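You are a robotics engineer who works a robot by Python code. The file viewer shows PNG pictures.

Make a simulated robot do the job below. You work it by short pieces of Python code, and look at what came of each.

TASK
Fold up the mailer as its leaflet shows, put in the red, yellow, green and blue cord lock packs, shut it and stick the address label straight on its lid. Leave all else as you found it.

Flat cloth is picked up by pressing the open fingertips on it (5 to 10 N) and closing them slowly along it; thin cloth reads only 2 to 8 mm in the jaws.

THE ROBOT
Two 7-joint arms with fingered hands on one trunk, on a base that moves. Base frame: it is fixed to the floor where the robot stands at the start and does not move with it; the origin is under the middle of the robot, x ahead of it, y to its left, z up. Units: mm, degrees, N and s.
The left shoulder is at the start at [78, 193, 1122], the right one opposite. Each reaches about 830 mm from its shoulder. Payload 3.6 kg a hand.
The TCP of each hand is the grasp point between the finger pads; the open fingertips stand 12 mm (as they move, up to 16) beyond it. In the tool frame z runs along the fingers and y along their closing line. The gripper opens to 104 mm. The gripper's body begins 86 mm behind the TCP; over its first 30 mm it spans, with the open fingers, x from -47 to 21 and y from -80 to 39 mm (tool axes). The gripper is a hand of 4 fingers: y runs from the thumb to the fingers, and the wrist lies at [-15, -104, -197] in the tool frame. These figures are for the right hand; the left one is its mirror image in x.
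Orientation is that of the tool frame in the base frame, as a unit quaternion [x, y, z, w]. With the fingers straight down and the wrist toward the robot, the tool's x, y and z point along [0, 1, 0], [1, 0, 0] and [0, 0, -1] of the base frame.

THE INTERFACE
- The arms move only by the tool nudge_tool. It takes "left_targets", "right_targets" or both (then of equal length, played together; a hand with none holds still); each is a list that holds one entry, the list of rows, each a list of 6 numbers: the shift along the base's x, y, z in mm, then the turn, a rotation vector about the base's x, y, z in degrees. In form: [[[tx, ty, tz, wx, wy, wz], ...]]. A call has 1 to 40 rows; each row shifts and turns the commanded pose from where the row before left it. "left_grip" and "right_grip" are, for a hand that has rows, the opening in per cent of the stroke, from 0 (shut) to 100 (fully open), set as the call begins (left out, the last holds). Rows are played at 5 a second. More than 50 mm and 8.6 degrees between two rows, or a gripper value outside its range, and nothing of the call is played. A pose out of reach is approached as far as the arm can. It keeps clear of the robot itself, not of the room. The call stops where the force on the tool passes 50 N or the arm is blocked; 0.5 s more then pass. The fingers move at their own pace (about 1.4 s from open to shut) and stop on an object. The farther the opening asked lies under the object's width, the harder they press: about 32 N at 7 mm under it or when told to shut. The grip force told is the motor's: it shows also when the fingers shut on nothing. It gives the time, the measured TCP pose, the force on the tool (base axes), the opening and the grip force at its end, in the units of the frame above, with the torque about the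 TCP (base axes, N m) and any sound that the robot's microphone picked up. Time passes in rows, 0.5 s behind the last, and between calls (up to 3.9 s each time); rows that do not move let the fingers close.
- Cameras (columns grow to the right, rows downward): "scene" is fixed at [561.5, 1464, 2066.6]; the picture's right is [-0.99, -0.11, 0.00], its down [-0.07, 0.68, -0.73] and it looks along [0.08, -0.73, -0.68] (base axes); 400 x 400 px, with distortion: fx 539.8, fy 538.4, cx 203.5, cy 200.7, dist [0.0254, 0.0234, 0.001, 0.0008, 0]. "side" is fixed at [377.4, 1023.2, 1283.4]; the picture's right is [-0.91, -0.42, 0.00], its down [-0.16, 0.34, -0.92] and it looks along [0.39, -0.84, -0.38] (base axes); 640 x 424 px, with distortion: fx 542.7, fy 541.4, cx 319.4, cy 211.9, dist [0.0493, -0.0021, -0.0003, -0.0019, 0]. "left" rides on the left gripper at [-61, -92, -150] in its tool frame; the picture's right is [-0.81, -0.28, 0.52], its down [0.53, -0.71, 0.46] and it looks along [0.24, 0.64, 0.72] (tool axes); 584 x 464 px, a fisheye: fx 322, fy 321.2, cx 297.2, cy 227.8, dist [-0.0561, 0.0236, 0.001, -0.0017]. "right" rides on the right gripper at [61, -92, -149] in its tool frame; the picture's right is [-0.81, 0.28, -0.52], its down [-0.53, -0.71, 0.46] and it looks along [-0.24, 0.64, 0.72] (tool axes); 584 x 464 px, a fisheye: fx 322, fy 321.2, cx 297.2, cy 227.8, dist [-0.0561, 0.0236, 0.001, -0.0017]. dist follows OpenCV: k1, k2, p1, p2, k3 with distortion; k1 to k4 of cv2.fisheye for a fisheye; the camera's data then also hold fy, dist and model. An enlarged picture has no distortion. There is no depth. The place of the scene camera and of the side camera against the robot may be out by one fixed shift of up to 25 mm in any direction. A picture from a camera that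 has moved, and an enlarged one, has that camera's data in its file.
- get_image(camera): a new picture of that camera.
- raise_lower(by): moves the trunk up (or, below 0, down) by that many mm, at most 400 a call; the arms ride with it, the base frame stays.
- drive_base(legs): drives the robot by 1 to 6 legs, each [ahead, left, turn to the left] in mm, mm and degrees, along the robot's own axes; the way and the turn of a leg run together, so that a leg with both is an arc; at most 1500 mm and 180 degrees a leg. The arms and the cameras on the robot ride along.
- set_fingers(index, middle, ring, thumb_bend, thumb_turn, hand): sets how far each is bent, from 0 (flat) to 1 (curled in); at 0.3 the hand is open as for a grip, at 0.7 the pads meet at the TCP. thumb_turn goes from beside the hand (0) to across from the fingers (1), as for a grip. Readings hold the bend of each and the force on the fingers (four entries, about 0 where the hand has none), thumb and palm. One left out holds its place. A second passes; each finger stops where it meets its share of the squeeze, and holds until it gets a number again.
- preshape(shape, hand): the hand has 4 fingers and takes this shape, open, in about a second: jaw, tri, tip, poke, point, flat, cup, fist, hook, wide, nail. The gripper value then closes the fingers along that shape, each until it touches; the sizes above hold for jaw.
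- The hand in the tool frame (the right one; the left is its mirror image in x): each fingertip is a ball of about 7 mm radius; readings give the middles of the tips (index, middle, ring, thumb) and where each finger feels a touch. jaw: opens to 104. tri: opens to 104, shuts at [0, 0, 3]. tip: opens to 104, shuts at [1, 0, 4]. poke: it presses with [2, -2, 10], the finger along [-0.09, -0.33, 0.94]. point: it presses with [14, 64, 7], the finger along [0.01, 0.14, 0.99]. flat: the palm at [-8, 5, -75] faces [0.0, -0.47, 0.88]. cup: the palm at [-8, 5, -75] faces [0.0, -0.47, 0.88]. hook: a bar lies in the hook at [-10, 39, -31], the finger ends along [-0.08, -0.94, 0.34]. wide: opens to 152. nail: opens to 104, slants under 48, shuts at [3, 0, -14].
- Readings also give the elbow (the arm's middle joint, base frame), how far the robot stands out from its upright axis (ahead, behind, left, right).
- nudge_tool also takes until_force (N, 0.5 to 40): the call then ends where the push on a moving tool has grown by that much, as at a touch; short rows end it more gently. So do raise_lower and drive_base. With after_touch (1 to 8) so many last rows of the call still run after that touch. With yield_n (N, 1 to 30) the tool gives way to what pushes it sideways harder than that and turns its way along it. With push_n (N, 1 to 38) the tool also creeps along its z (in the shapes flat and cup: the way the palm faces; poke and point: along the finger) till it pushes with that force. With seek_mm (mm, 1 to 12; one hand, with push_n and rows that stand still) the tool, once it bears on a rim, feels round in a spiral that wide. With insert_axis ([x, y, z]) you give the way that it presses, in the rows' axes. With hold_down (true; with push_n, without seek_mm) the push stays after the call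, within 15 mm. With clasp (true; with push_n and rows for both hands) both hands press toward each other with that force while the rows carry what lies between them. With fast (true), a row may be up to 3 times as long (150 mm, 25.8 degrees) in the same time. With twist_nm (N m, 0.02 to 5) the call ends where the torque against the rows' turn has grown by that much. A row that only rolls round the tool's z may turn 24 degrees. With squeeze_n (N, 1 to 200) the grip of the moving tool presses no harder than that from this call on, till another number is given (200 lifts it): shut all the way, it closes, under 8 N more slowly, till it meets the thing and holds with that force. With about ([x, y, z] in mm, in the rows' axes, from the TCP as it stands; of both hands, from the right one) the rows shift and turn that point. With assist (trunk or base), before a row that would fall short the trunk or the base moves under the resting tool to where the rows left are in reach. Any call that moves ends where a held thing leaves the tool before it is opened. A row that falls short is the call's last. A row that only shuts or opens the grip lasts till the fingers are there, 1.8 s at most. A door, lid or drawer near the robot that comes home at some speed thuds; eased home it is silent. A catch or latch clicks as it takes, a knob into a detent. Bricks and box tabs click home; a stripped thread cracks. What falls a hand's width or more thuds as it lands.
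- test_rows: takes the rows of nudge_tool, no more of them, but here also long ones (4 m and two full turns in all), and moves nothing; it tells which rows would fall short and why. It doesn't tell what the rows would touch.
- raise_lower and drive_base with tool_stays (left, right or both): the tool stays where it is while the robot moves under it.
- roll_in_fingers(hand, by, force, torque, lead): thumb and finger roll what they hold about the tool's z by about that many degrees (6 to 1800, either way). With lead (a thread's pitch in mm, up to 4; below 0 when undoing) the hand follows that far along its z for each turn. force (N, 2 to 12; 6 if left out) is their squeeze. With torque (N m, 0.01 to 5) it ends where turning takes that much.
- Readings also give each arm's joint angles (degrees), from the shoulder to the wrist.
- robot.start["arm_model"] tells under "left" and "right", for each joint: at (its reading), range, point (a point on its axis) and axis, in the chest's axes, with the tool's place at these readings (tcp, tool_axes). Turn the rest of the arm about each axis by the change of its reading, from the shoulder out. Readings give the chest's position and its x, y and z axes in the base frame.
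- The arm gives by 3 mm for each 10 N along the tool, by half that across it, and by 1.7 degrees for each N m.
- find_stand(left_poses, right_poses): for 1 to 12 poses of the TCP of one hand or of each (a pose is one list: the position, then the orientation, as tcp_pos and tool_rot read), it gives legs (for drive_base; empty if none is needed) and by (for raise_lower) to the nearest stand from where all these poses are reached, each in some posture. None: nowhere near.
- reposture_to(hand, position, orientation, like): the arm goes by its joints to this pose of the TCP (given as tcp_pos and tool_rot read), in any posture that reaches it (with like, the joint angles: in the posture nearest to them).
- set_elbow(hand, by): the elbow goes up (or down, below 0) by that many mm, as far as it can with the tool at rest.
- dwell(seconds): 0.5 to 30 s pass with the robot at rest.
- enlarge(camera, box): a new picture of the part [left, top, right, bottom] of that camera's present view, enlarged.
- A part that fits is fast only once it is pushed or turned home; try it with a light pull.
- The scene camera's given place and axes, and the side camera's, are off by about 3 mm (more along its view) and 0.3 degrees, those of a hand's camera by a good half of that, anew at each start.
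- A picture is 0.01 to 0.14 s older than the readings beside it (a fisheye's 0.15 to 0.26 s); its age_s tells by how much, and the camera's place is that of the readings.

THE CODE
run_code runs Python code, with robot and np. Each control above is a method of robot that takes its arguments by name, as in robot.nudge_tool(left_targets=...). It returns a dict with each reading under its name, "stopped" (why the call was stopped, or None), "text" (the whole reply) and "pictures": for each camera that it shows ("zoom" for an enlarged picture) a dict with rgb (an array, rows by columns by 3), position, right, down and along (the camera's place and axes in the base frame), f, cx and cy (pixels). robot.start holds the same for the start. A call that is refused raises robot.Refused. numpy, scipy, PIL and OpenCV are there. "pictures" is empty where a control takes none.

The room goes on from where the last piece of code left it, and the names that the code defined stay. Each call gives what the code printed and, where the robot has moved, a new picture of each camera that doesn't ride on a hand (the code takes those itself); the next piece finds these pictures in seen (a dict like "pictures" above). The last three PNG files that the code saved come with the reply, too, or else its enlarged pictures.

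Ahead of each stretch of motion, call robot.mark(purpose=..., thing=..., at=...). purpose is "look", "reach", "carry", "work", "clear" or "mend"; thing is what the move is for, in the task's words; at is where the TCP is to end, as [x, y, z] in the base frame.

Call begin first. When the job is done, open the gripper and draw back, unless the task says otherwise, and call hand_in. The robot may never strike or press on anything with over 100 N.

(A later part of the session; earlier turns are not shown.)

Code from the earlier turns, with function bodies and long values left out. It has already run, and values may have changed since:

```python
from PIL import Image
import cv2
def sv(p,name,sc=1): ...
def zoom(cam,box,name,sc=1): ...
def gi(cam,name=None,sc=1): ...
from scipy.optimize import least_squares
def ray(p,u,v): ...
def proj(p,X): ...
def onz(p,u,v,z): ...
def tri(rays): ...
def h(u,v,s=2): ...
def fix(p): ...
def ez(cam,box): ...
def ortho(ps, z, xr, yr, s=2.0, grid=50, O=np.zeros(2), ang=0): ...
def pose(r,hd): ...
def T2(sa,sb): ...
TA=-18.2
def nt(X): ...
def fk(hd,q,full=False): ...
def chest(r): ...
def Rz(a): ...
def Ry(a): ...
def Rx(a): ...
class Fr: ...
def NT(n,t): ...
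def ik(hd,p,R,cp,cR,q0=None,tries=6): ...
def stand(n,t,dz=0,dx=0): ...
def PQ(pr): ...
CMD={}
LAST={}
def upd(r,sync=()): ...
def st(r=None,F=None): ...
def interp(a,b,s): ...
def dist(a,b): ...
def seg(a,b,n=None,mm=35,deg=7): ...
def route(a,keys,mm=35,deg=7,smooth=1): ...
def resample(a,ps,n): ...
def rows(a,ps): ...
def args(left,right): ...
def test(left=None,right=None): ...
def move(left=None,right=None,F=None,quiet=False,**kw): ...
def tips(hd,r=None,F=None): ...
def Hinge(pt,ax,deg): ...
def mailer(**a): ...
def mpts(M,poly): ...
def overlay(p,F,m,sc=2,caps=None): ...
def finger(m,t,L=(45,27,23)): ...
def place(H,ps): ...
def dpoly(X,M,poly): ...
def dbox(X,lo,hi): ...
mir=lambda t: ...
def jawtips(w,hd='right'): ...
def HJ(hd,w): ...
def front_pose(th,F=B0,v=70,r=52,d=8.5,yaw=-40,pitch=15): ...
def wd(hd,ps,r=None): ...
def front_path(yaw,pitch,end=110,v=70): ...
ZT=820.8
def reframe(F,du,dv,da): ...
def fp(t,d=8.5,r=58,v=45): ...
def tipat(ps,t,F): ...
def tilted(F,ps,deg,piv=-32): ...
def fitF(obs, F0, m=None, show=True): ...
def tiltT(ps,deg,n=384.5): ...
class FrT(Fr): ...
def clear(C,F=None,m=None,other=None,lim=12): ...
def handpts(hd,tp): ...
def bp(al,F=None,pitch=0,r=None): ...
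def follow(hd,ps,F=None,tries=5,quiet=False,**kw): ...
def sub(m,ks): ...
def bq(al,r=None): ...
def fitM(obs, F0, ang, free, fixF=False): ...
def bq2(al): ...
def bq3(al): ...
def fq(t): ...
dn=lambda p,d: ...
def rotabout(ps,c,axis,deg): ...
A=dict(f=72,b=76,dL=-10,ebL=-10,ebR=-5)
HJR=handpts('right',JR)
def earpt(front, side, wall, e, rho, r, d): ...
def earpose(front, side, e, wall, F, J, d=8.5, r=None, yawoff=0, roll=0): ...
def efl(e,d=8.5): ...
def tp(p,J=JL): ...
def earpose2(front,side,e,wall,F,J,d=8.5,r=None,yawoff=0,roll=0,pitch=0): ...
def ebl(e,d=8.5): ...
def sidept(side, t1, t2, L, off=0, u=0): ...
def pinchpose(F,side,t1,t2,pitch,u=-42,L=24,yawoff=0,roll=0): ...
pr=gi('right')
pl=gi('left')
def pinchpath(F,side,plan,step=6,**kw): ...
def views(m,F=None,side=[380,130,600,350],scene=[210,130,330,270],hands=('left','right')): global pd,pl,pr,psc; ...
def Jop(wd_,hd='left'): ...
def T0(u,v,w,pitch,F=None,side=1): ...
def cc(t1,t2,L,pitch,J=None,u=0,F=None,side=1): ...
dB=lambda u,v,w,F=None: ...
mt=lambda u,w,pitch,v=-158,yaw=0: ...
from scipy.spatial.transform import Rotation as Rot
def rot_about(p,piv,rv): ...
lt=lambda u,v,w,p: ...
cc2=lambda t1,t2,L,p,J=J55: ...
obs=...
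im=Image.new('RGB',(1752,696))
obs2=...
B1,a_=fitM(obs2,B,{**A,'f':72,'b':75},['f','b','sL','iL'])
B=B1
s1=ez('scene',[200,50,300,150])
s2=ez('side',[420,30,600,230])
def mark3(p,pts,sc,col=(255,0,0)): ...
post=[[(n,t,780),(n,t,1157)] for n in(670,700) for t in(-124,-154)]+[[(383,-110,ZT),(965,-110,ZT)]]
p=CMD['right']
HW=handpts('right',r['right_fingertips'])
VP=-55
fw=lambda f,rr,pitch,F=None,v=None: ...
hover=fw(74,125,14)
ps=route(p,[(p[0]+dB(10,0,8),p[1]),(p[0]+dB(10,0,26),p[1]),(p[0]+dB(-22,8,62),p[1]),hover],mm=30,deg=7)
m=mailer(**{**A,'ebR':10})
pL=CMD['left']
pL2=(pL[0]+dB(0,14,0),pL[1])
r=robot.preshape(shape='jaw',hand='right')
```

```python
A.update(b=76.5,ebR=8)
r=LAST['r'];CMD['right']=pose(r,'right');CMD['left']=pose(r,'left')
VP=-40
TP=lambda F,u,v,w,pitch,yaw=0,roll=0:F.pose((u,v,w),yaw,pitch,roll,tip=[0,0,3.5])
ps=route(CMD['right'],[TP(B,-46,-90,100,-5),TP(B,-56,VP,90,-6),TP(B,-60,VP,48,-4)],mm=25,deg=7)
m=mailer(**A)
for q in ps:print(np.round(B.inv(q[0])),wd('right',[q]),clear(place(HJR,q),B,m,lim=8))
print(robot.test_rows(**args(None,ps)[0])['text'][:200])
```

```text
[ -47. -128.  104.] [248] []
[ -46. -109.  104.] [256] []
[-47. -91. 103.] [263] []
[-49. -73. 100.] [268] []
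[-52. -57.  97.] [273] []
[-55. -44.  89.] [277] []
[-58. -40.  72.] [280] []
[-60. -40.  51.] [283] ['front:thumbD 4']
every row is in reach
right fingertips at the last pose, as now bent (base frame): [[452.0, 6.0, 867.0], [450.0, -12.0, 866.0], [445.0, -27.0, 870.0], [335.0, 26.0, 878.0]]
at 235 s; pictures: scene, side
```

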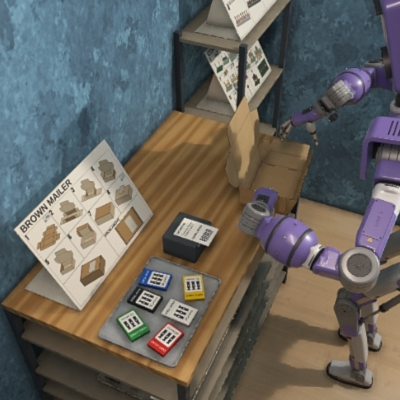

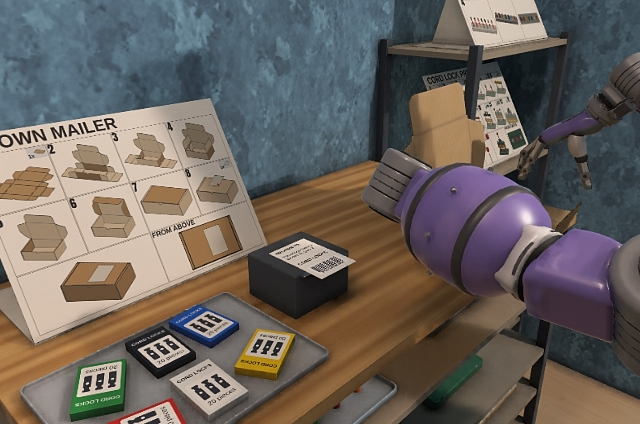

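```python
ps=route(CMD['right'],[TP(B,-46,-90,100,-5),TP(B,-60,VP,88,-6),TP(B,-72,VP,47,-3)],mm=25,deg=7)
t_=robot.test_rows(**args(None,ps)[0])['text'];print(t_[:60])
if t_.startswith('every'):
    r=move(right=ps,F=B)
    CMD['right']=pose(r,'right') if dist(pose(r,'right'),ps[-1])[0]>5 else ps[-1]
    print(tips('right',F=B))
    if dist(pose(r,'right'),ps[-1])[0]<8:
        r=move(right=[CMD['right']],right_grip=0,squeeze_n=30,F=B)
views(mailer(**A),side=[420,110,620,310],scene=[220,110,330,250])
```

```text
every row is in reach
right fingertips at the last pose, as 
["right joints allow a turn about the tool's z of: [70.0, -260.0]"]
stopped: None | t 237.1 | sound None
left pos [-35.5 242.9 113.4] err [ 0.   0.  -0.1] rot err [0. 0. 0.] F [-0.6 -0.5  0.1] w 54.1 jaw
    q [19.0, 64.4, 5.0, 108.0, 123.9, -73.4, -74.6] ff [0.0, 0.0, 0.0, 0.0, 0.0, 0.0]
right pos [-72.3 -38.5  50.1] err [-0.1  1.5 -0.4] rot err [ 0.  -0.1 -0.3] F [-0.9  0.1  0.1] w 98.7 jaw
    q [74.1, 32.6, -78.2, 137.6, 21.3, -104.1, 81.7] ff [0.1, 0.0, 0.0, 0.0, 0.1, 0.1]
[[ -14.3  -33.4   43.6]
 [ -13.7  -50.5   43.2]
 [ -13.2  -66.2   46.8]
 [-132.1  -38.    51.9]]
["right joints allow a turn about the tool's z of: [70.0, -260.0]"]
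stopped: None | t 241.4 | sound None
left pos [-35.5 242.9 113.3] err [ 0.   0.  -0.2] rot err [0. 0. 0.] F [-0.8  0.1  0. ] w 54.1 jaw
    q [19.0, 64.4, 4.9, 108.0, 123.9, -73.4, -74.6] ff [0.1, 0.1, 0.0, 0.0, 0.0, 0.0]
right pos [-72.2 -38.6  50.4] err [-0.1  1.4 -0.1] rot err [-0.1 -0.1 -0. ] F [-0.3 -1.   0.9] w 1.4 jaw
    q [74.1, 32.6, -78.3, 137.6, 21.2, -104.1, 81.7] ff [6.7, 9.3, 0.0, 0.1, 15.9, 0.1]
at 242 s; pictures: scene, side, a.png, b.png, c.png
```

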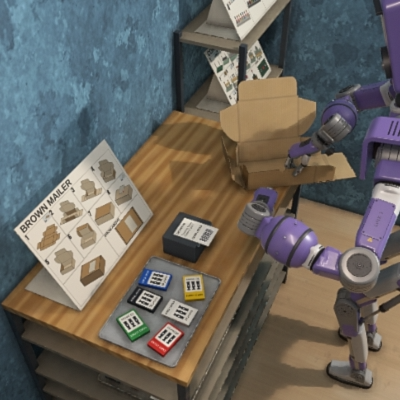

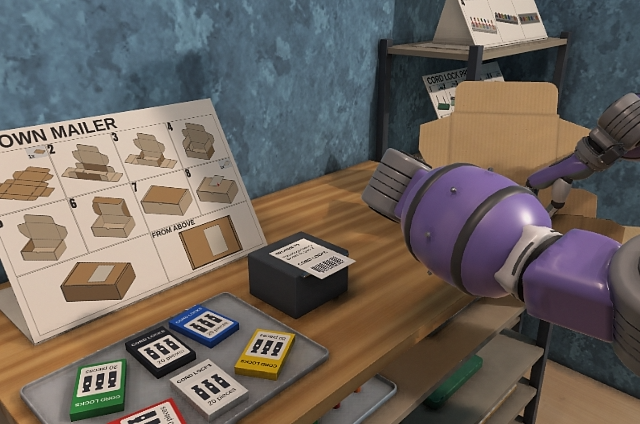

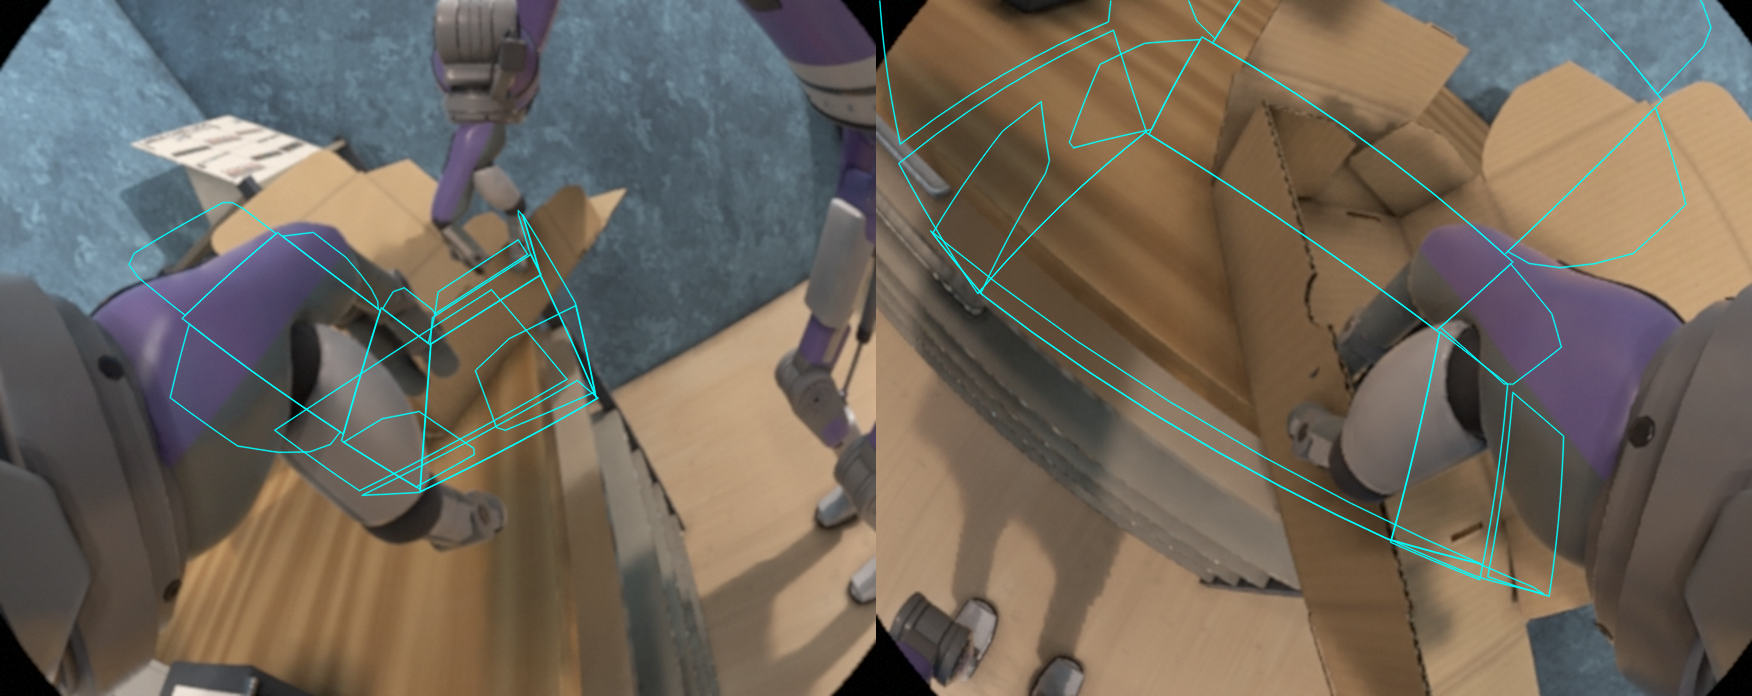

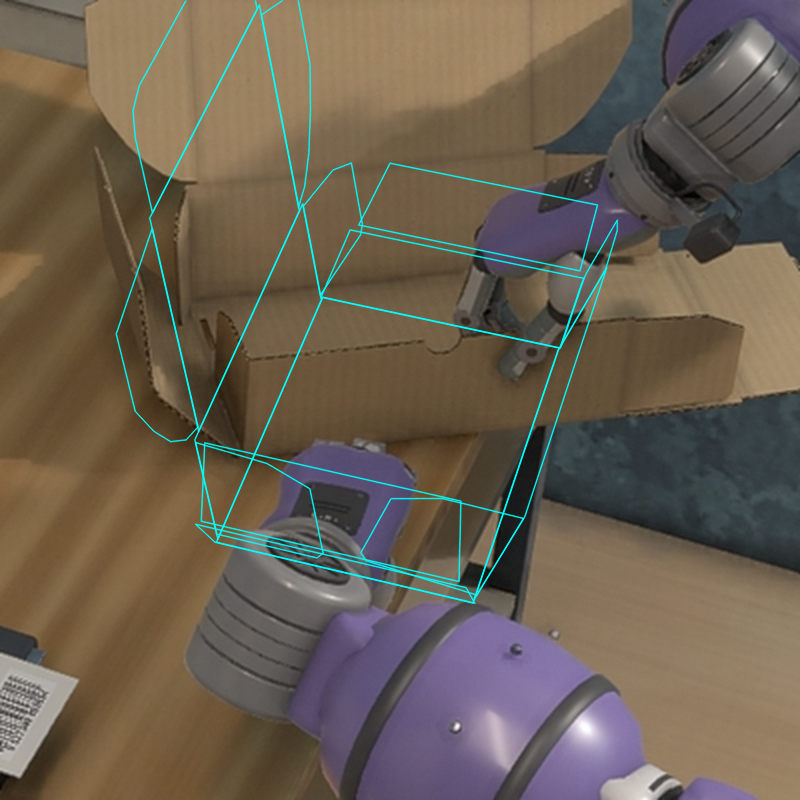

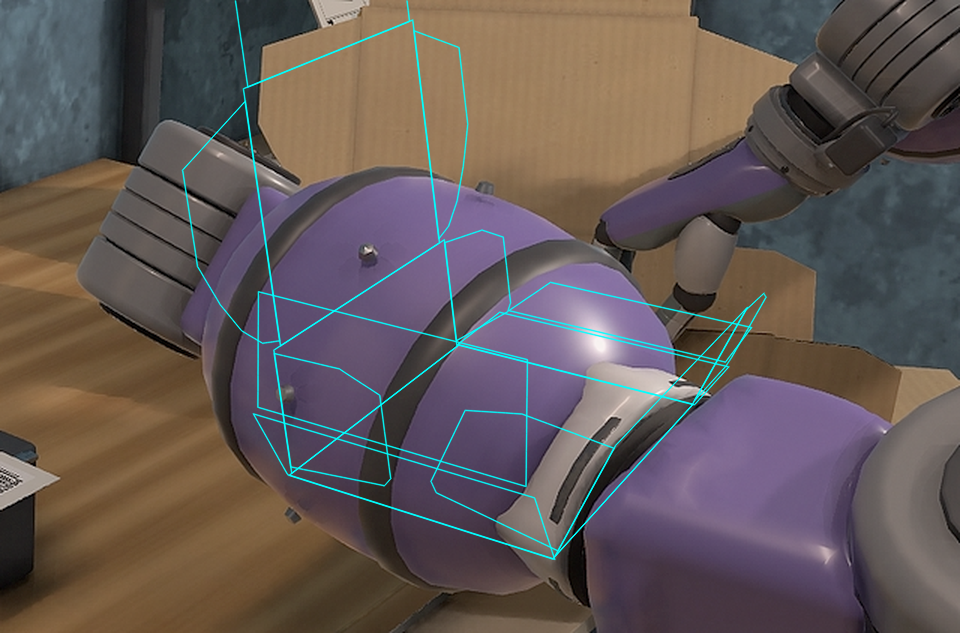

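```python
r=LAST['r'];print(r['right_bend'],r['right_fingertips'],r.get('right_touch'),r['right_ft_torque'],r['right_contact_force'])
psc=ez('scene',[210,80,370,240]);z1=ez('scene',[275,140,315,180]);z2=ez('right',[240,170,400,330])
sv(psc,'a.png',2.5);sv(z1,'b.png',2);sv(z2,'c.png',1.4)
```

```text
[0.51, 0.71, 0.58, 0.78, 1.0] [[4.9, 24.9, 7.8], [-10.5, 4.2, 3.0], [-27.0, 22.2, 1.3], [6.0, 1.4, -3.7]] [[10.7, 22.2, -15.1], [-5.1, 0.0, 7.4], None, [1.8, 4.5, -3.0]] [-0.01, -0.11, -0.02] [-0.5, -0.9, 0.9]
at 242 s; pictures: a.png, b.png, c.png
```

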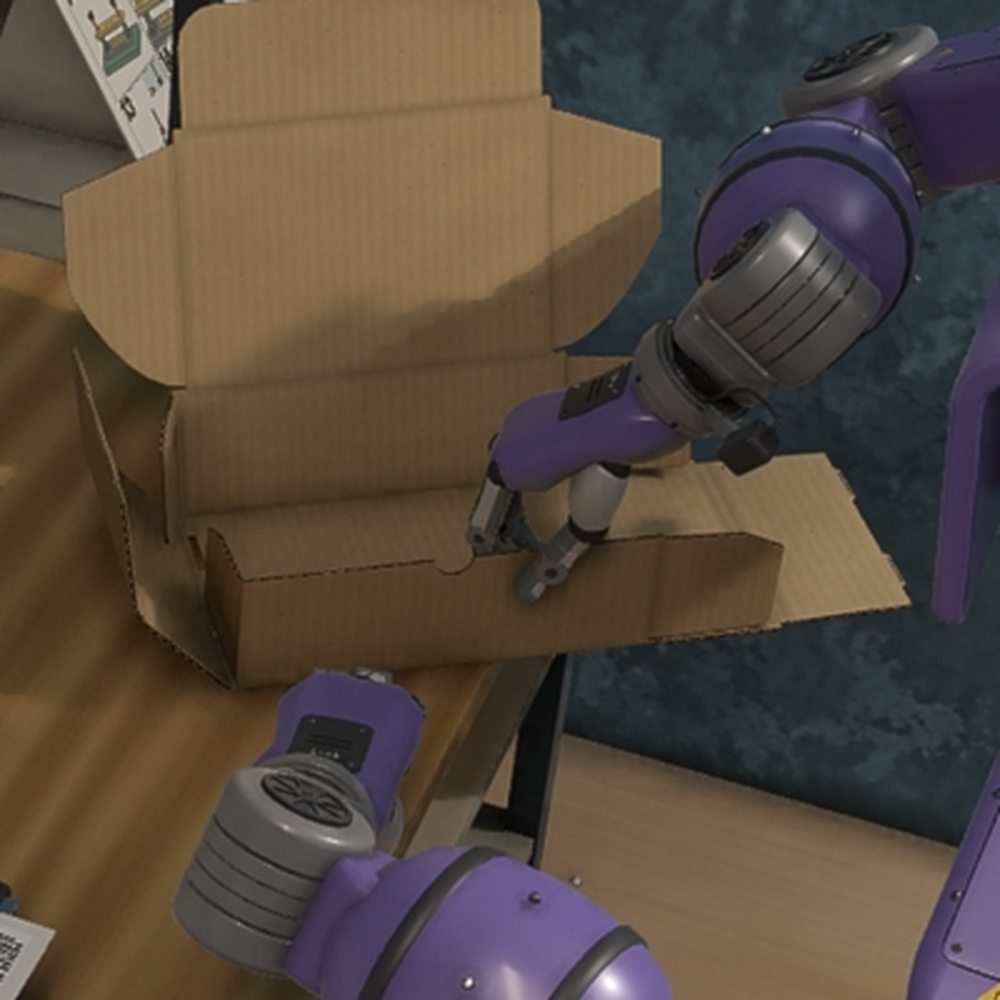

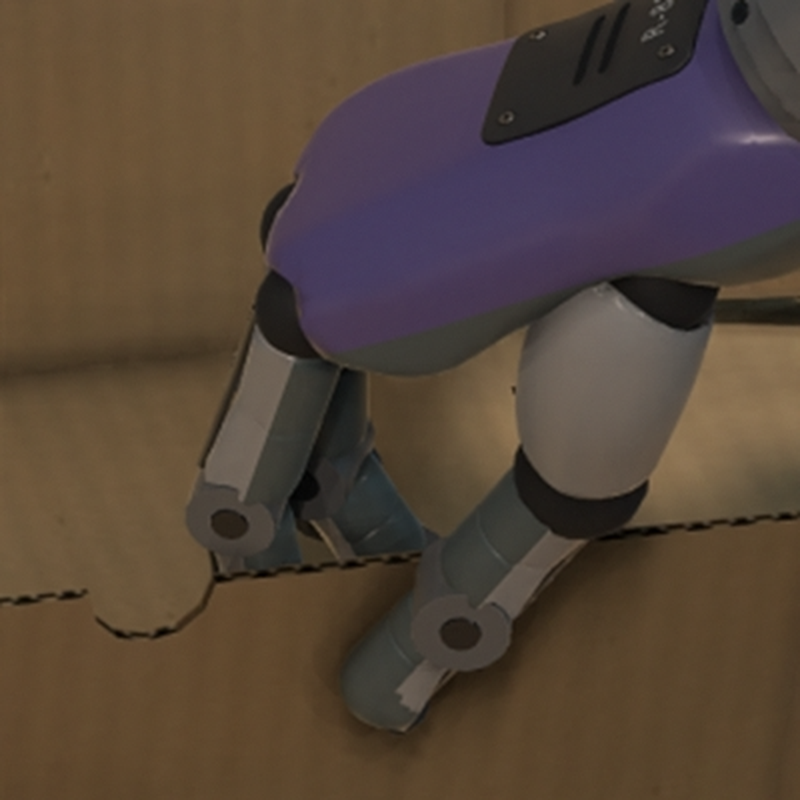

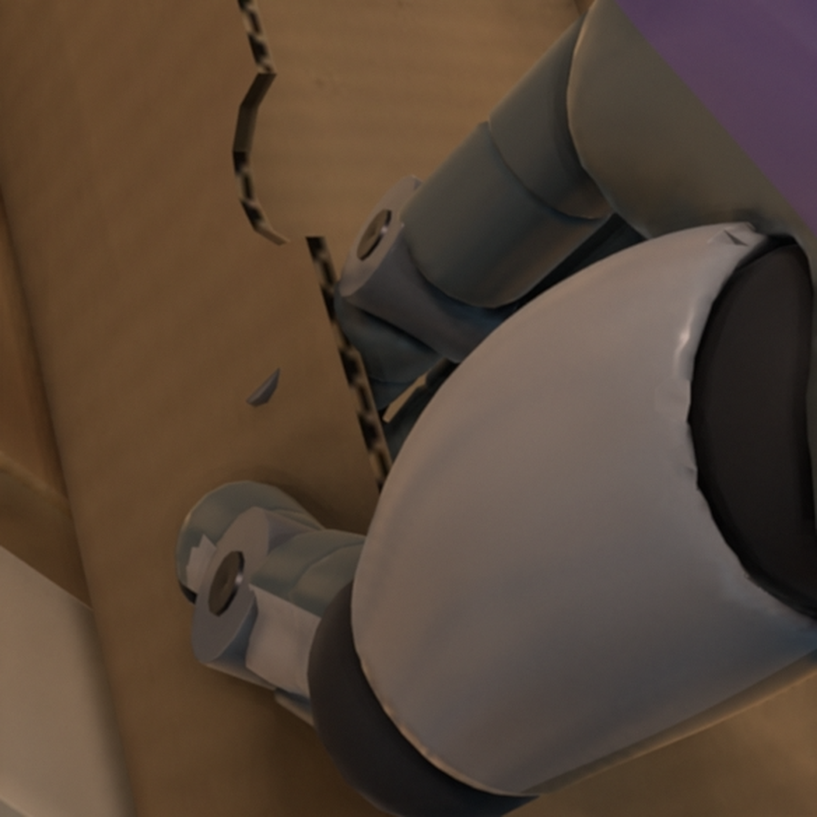

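```python
pd=ez('side',[400,60,640,300]);sv(pd,'b.png',1.5)
obs=[(psc,241,581,2.5,'front',(-152,119)),(psc,234,686,2.5,'base',(-77,122)),(psc,783,545,2.5,'efR',(-134,-192)),(psc,175,131,2.5,'lid',(301,111)),(psc,550,96,2.5,'lid',(301,-111)),(psc,661,140,2.5,'dR',(271,-177)),(psc,908,604,2.5,'iR',(-71,-278)),(psc,832,454,2.5,'iR',(71,-278)),(psc,76,348,2.5,'iL',(71,278)),(psc,117,474,2.5,'iL',(-71,278)),(psc,64,194,2.5,'dL',(271,177)),
(pr,391,102,1.5,'front',(-152,119)),(pr,338,184,1.5,'base',(-77,122)),(pr,592,49,1.5,'iL',(71,278)),(pr,694,61,1.5,'dL',(271,177))]
F0=Fr(B.o[:2],B.a-65,B.o[2])
B1,a_=fitM(obs,F0,{**A,'f':88},['f','b','sL','iL','dL'])
m=mailer(**a_);overlay(psc,B1,m,2.5).save('a.png');overlay(pd,B1,m,1.5).save('b.png');overlay(pr,B1,m,1.5).save('c.png')
print(tips('right',F=B1));print([np.round(nt(x)) for x in B1.P([[-77,122,0],[77,122,0],[77,-122,0],[-77,-122,0],[-71,-278,0],[71,-278,0],[25,-15,0]])],nt(pose(LAST['r'],'right')[0]))
```

```text
frame n,t [448.2 108.5] ang -54.5 {'f': 91.3, 'b': 69.1, 'dL': 14.9, 'ebL': 76.0, 'ebR': 8.0, 'efL': 79.0, 'sL': 64.7, 'iL': 0.0} res [ 8.4  8.8  4.2 10.1  6.1  4.2  1.9  8.5  6.9 19.  14.3  9.6  9.3 20.  12.6]
[[-65.  -33.2  41.4]
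 [-62.2 -58.7  47.2]
 [-38.8 -51.5  48. ]
 [-77.6 -52.4  54. ]]
[array([503., 242., 824.]), array([592., 117., 824.]), array([394., -25., 824.]), array([304., 100., 824.]), array([181.,   5., 824.]), array([ 263., -111.,  824.]), array([451.,  79., 824.])] [359.4 135.1 874.2]
at 242 s; pictures: a.png, b.png, c.png
```

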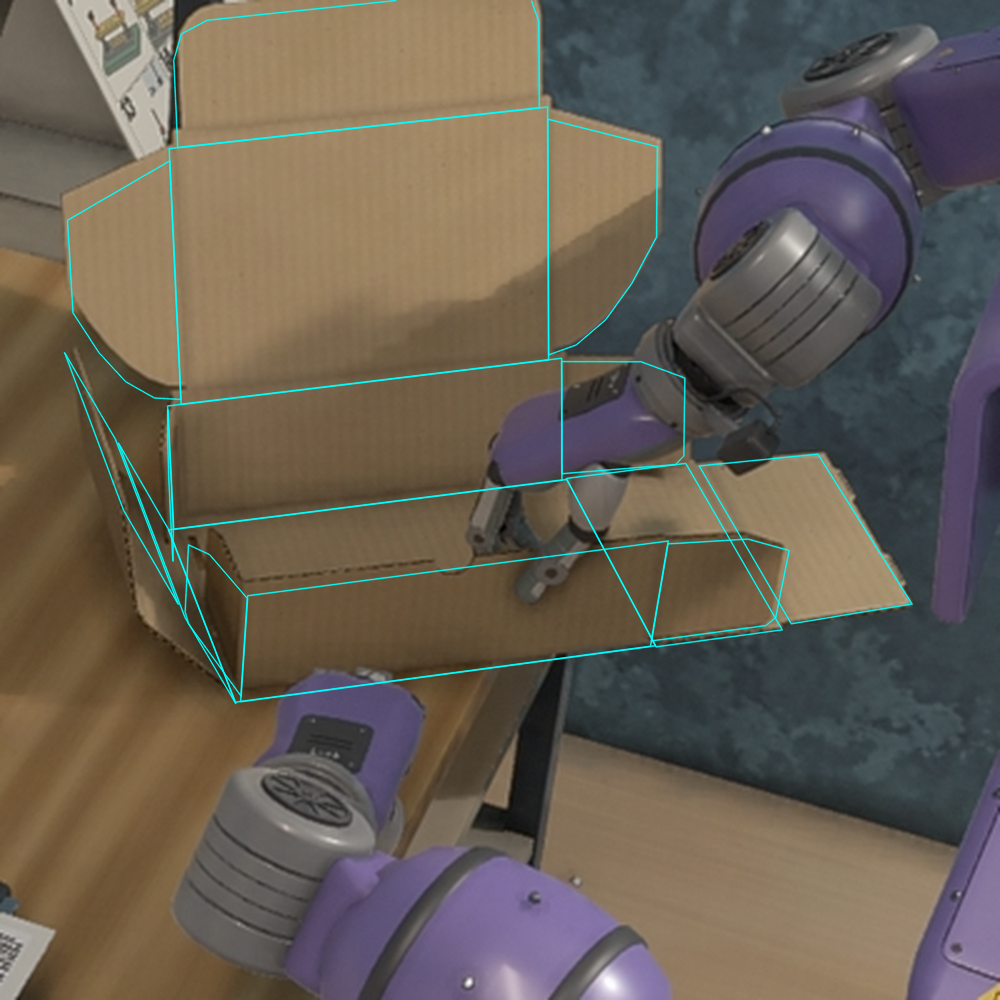

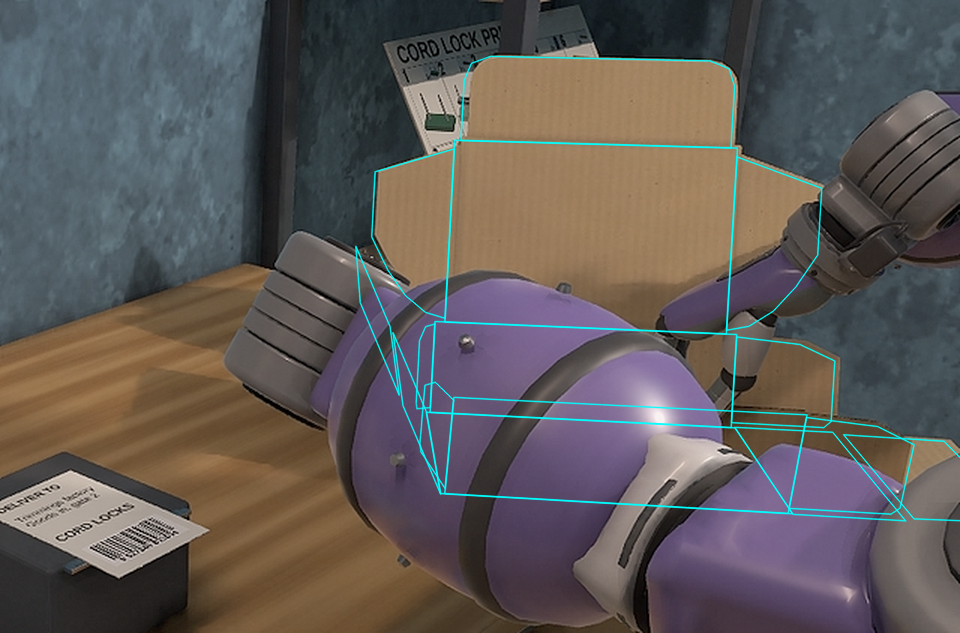

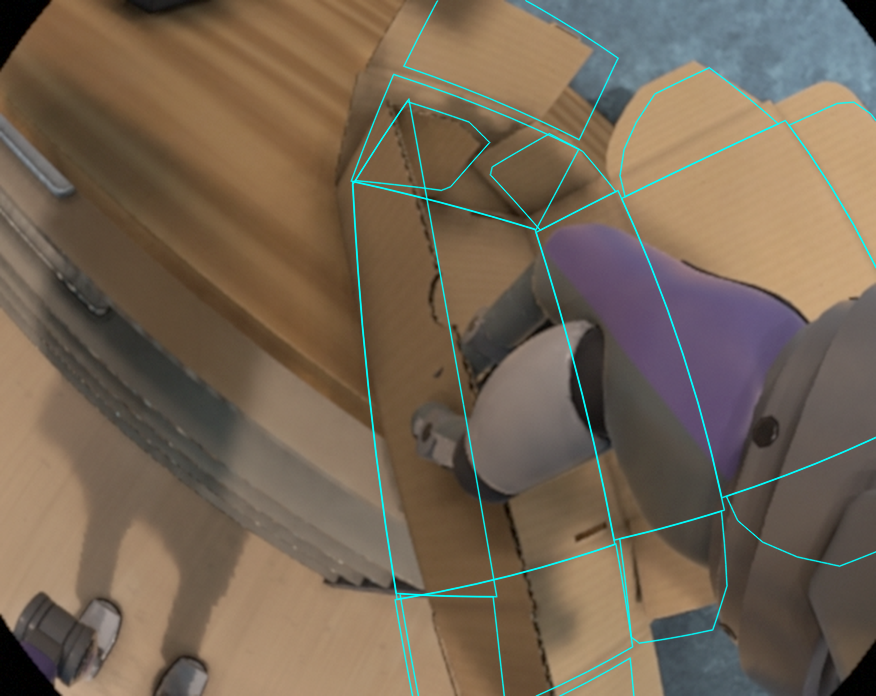

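```python
class F6:
    def __init__(s,o,R):s.o=np.array(o,float);s.R=R;s.a=np.degrees(np.arctan2(*R.apply([1,0,0])[[1,0]]))
    def P(s,X):return s.o+s.R.apply(np.atleast_2d(np.array(X,float)))
    def inv(s,X):return s.R.inv().apply(np.array(X,float)-s.o)
def fit6(obs,F0,ang,free):
    def build(x):
        R=Rot.from_euler('ZYX',x[3:6],degrees=True);a=dict(ang);a.update(zip(free,x[6:]));return F6(x[:3],R),a
    def f(x):
        F,a=build(x);m=mailer(**a);out=[]
        for p,u,v,s,k,X in obs:
            o,d=ray(p,*h(u,v,s));W=F.P(mpts(m[k][0],[X])[0])[0]-o;out+=list(W-d*(W@d))
        return np.r_[out,1e-3*(x-x0)]
    x0=np.r_[F0.o,F0.a,0,0,[ang.get(k,0) for k in free]];r=least_squares(f,x0,loss='soft_l1',f_scale=3);F,a=build(r.x)
    print('n,t,z',nt(F.o),'ang',round(F.a-TA,1),'pitch,roll',r.x[4:6].round(1),{k:round(float(a[k]),1) for k in free},'res',np.linalg.norm(r.fun[:3*len(obs)].reshape(-1,3),axis=1))
    return F,a
obs+= [(pd,376,171,1.5,'dL',(271,177)),(pd,822,187,1.5,'dR',(271,-177)),(pd,739,147,1.5,'lid',(301,-111)),(pd,840,357,1.5,'ebR',(134,-192)),(pr,605,526,1.5,'base',(-25,-115)),(pr,576,537,1.5,'base',(-56,-115)),(psc,137,617,2.5,'sL',(-78,197))]
G,a_=fit6(obs,B1,{**A,'f':90},['f','b','sL','iL','dL','ebR'])
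m=mailer(**a_);overlay(psc,G,m,2.5).save('a.png');overlay(pd,G,m,1.5).save('b.png');overlay(pr,G,m,1.5).save('c.png')
print(G.inv(tips('right')));print([np.round(nt(x)) for x in G.P([[-77,122,0],[77,122,0],[77,-122,0],[-77,-122,0],[-71,-278,0],[71,-278,0],[25,-15,0]])])
```

```text
n,t,z [449.3 110.3 831.7] ang -55.6 pitch,roll [ 2.7 -0.1] {'f': 83.8, 'b': 70.7, 'sL': 46.4, 'iL': 36.9, 'dL': 14.1, 'ebR': 17.6} res [ 2.9  2.8  4.9  5.9  3.   1.6  5.8  5.7  6.1 10.2  8.3 16.9 18.5 27.7 18.4  3.9  2.3  2.6  1.3 58.1 63.7  2. ]
[[-65.  -36.6  30.4]
 [-61.9 -61.9  36.3]
 [-38.7 -54.3  38.3]
 [-77.8 -56.   42.4]]
[array([507., 243., 835.]), array([593., 116., 828.]), array([392., -22., 828.]), array([305., 105., 836.]), array([180.,  12., 836.]), array([ 260., -105.,  829.]), array([451.,  81., 831.])]
at 242 s; pictures: a.png, b.png, c.png
```

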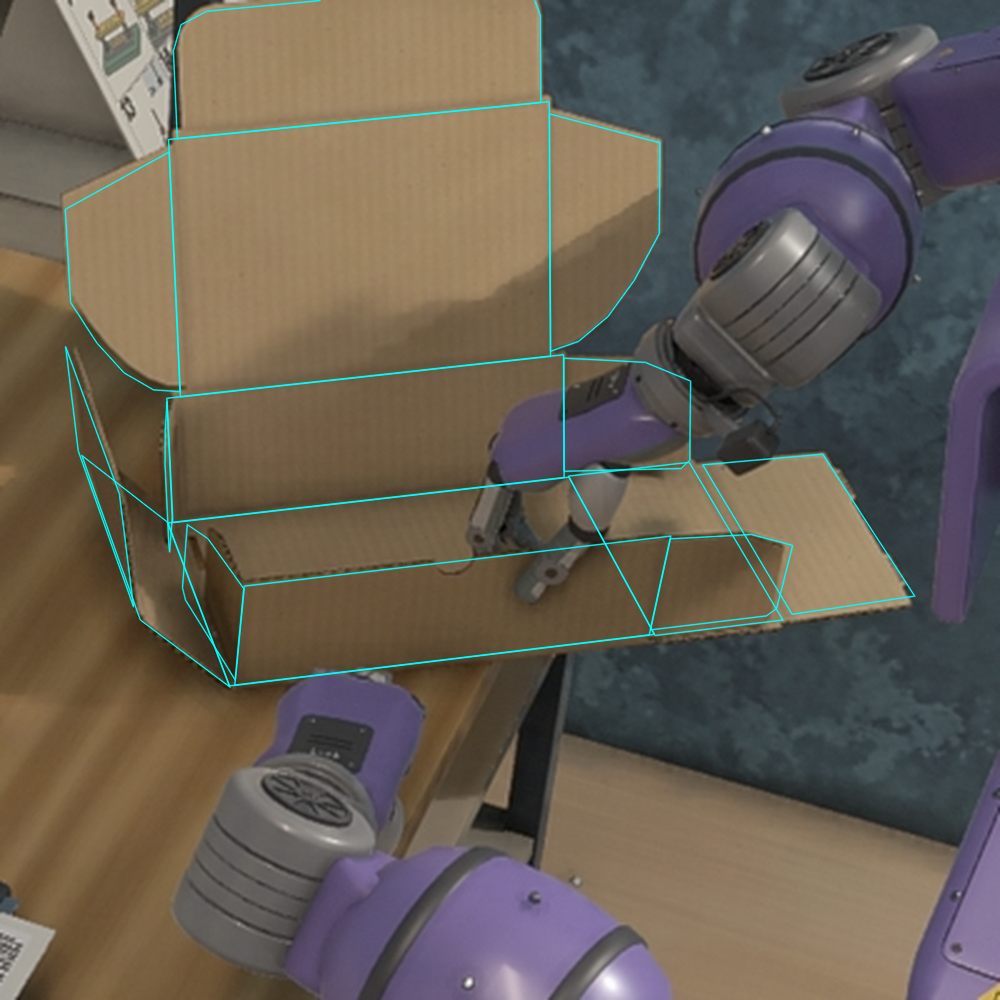

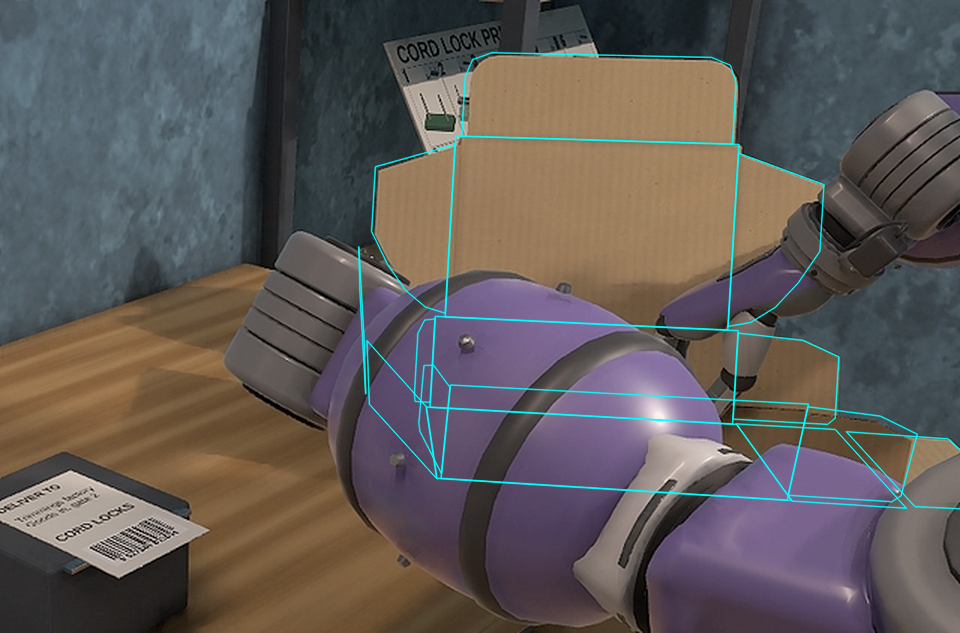

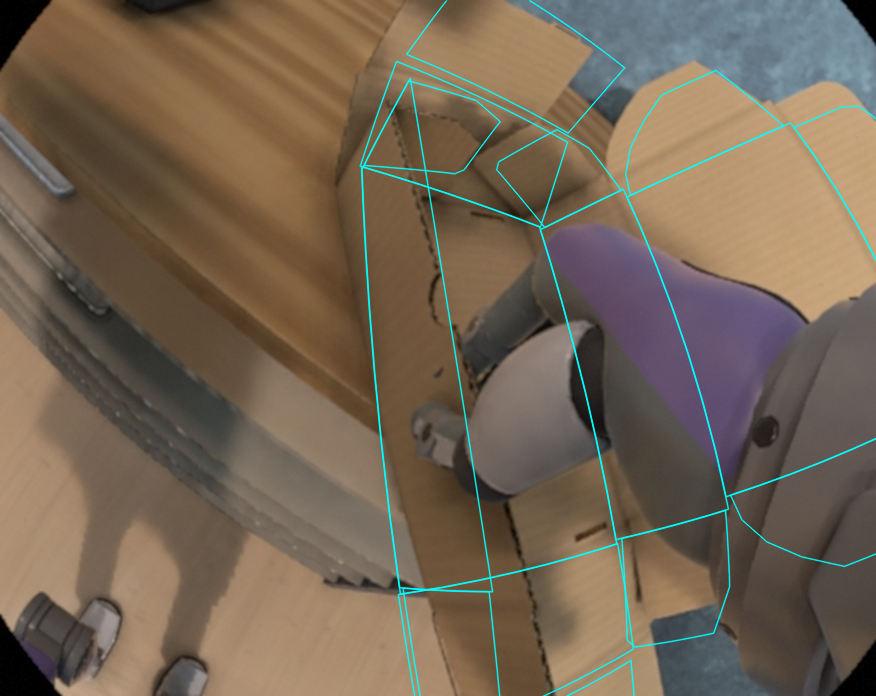

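```python
pr=gi('right');pl=gi('left');psc=ez('scene',[210,80,370,240]);pd=ez('side',[400,60,640,300])
im=Image.new('RGB',(1752,696));im.paste(overlay(pl,G,m,1.5),(0,0));im.paste(overlay(pr,G,m,1.5),(876,0));im.save('a.png')
overlay(psc,G,m,2.5).save('b.png');overlay(pd,G,m,1.5).save('c.png')
```

```text
at 242 s; pictures: a.png, b.png, c.png
```

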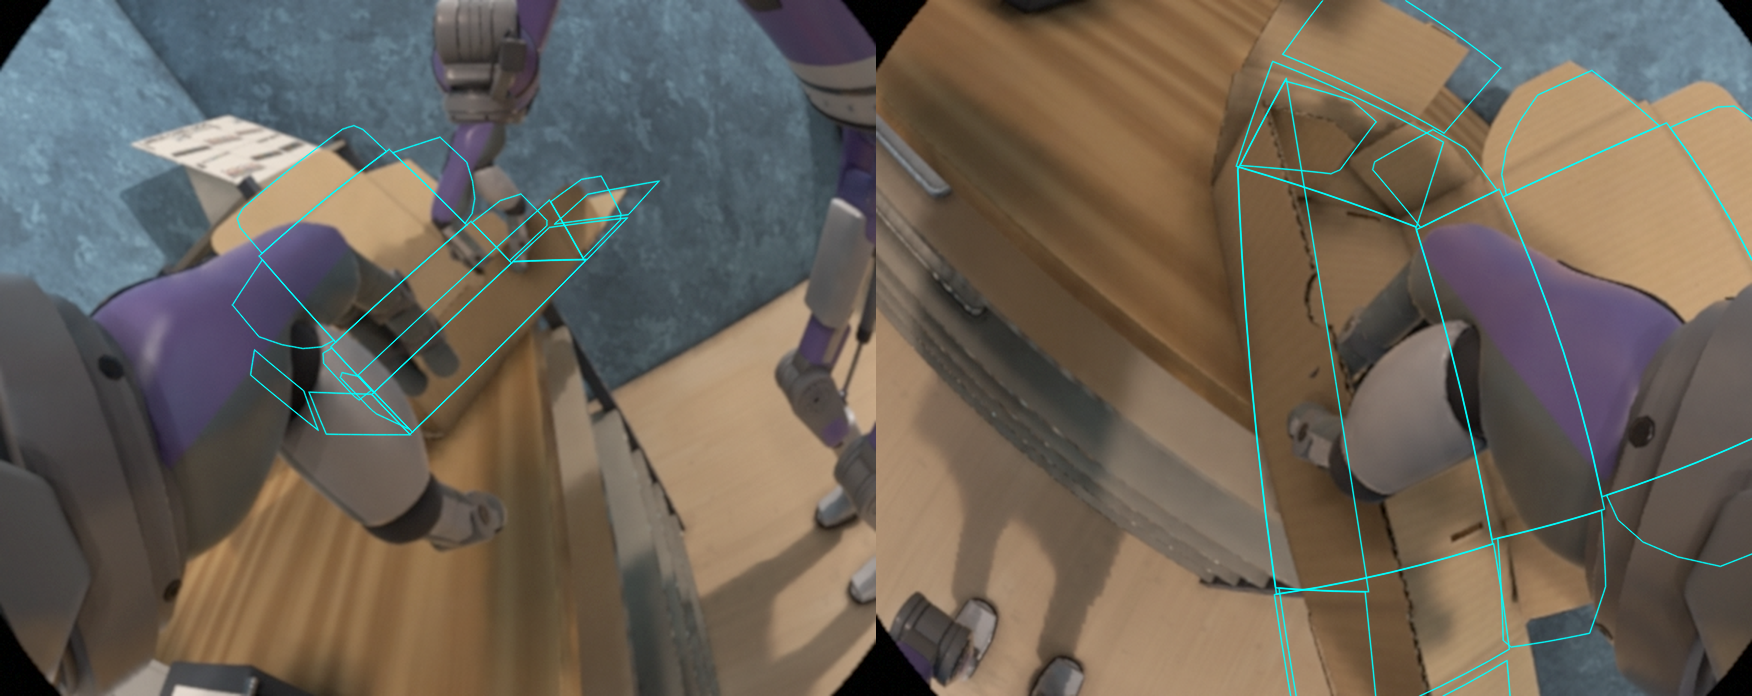

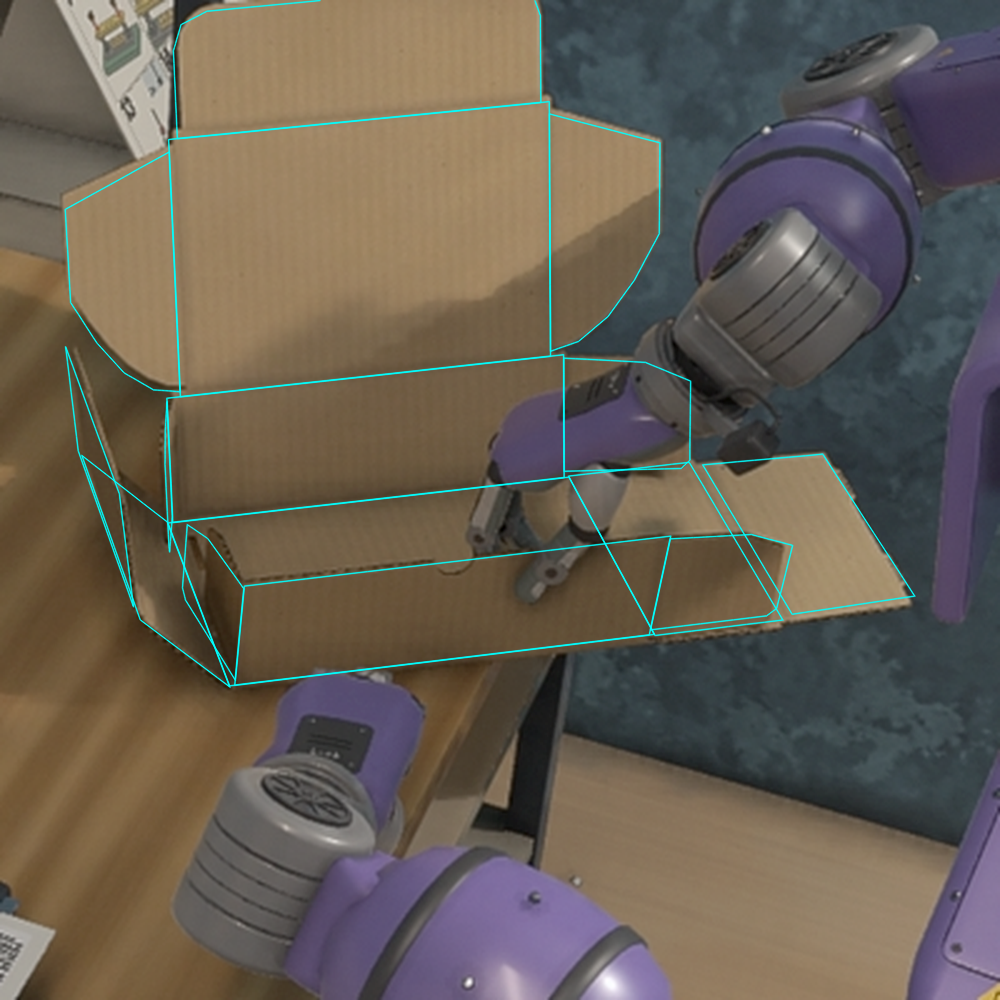

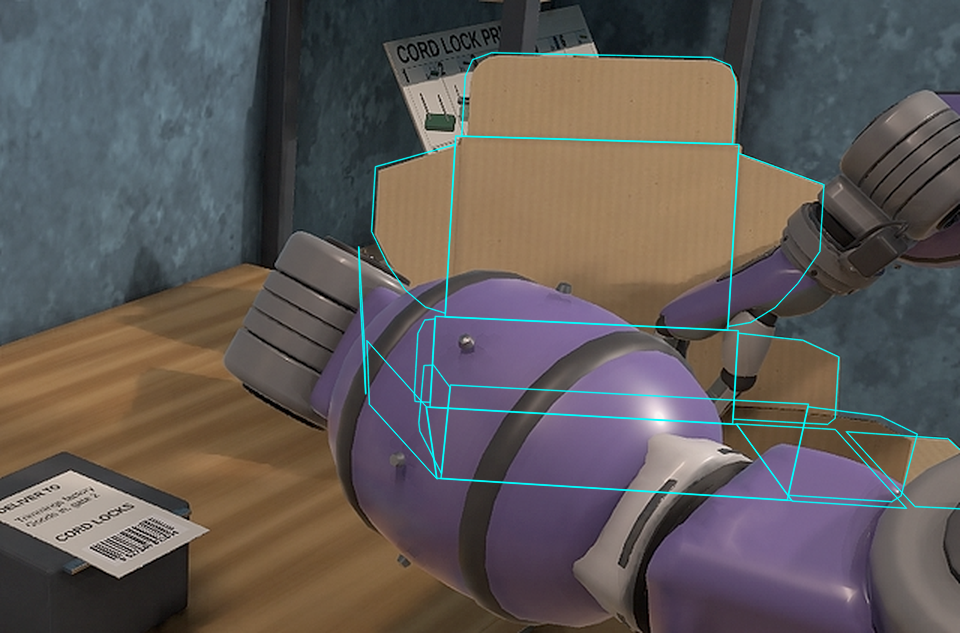

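```python
robot.mark(purpose='mend',thing='mailer',at=list(map(float,CMD['right'][0])))
r=move(right=[CMD['right']],right_grip=60,F=B)
print(r['right_fingertips'])
pr=gi('right');pl=gi('left');psc=ez('scene',[210,80,370,240]);pd=ez('side',[400,60,640,300])
im=Image.new('RGB',(1752,696));im.paste(overlay(pl,G,None,1.5),(0,0));im.paste(overlay(pr,G,None,1.5),(876,0));im.save('a.png')
overlay(psc,G,m,2.5).save('b.png');overlay(pd,G,m,1.5).save('c.png')
```

```text
["right joints allow a turn about the tool's z of: [70.0, -260.0]"]
stopped: None | t 242.7 | sound None
left pos [-35.6 242.9 113.4] err [-0.1  0.  -0.1] rot err [0. 0. 0.] F [-0.1 -0.2  0.6] w 54.1 jaw
    q [19.0, 64.4, 4.9, 108.0, 123.9, -73.4, -74.6] ff [0.0, 0.0, 0.1, 0.1, 0.0, 0.0]
right pos [-72.4 -38.4  50.2] err [-0.2  1.6 -0.3] rot err [-0.1 -0.1 -0.3] F [ 0.5  0.  -0.4] w 63.8 jaw
    q [74.1, 32.6, -78.2, 137.6, 21.4, -104.1, 81.8] ff [0.1, 0.1, 0.0, 0.1, 0.2, 0.1]
[[6.9, 38.6, 3.5], [-11.3, 38.1, 4.2], [-26.5, 38.5, 0.0], [0.4, -39.7, 2.5]]
at 243 s; pictures: scene, side, a.png, b.png, c.png
```

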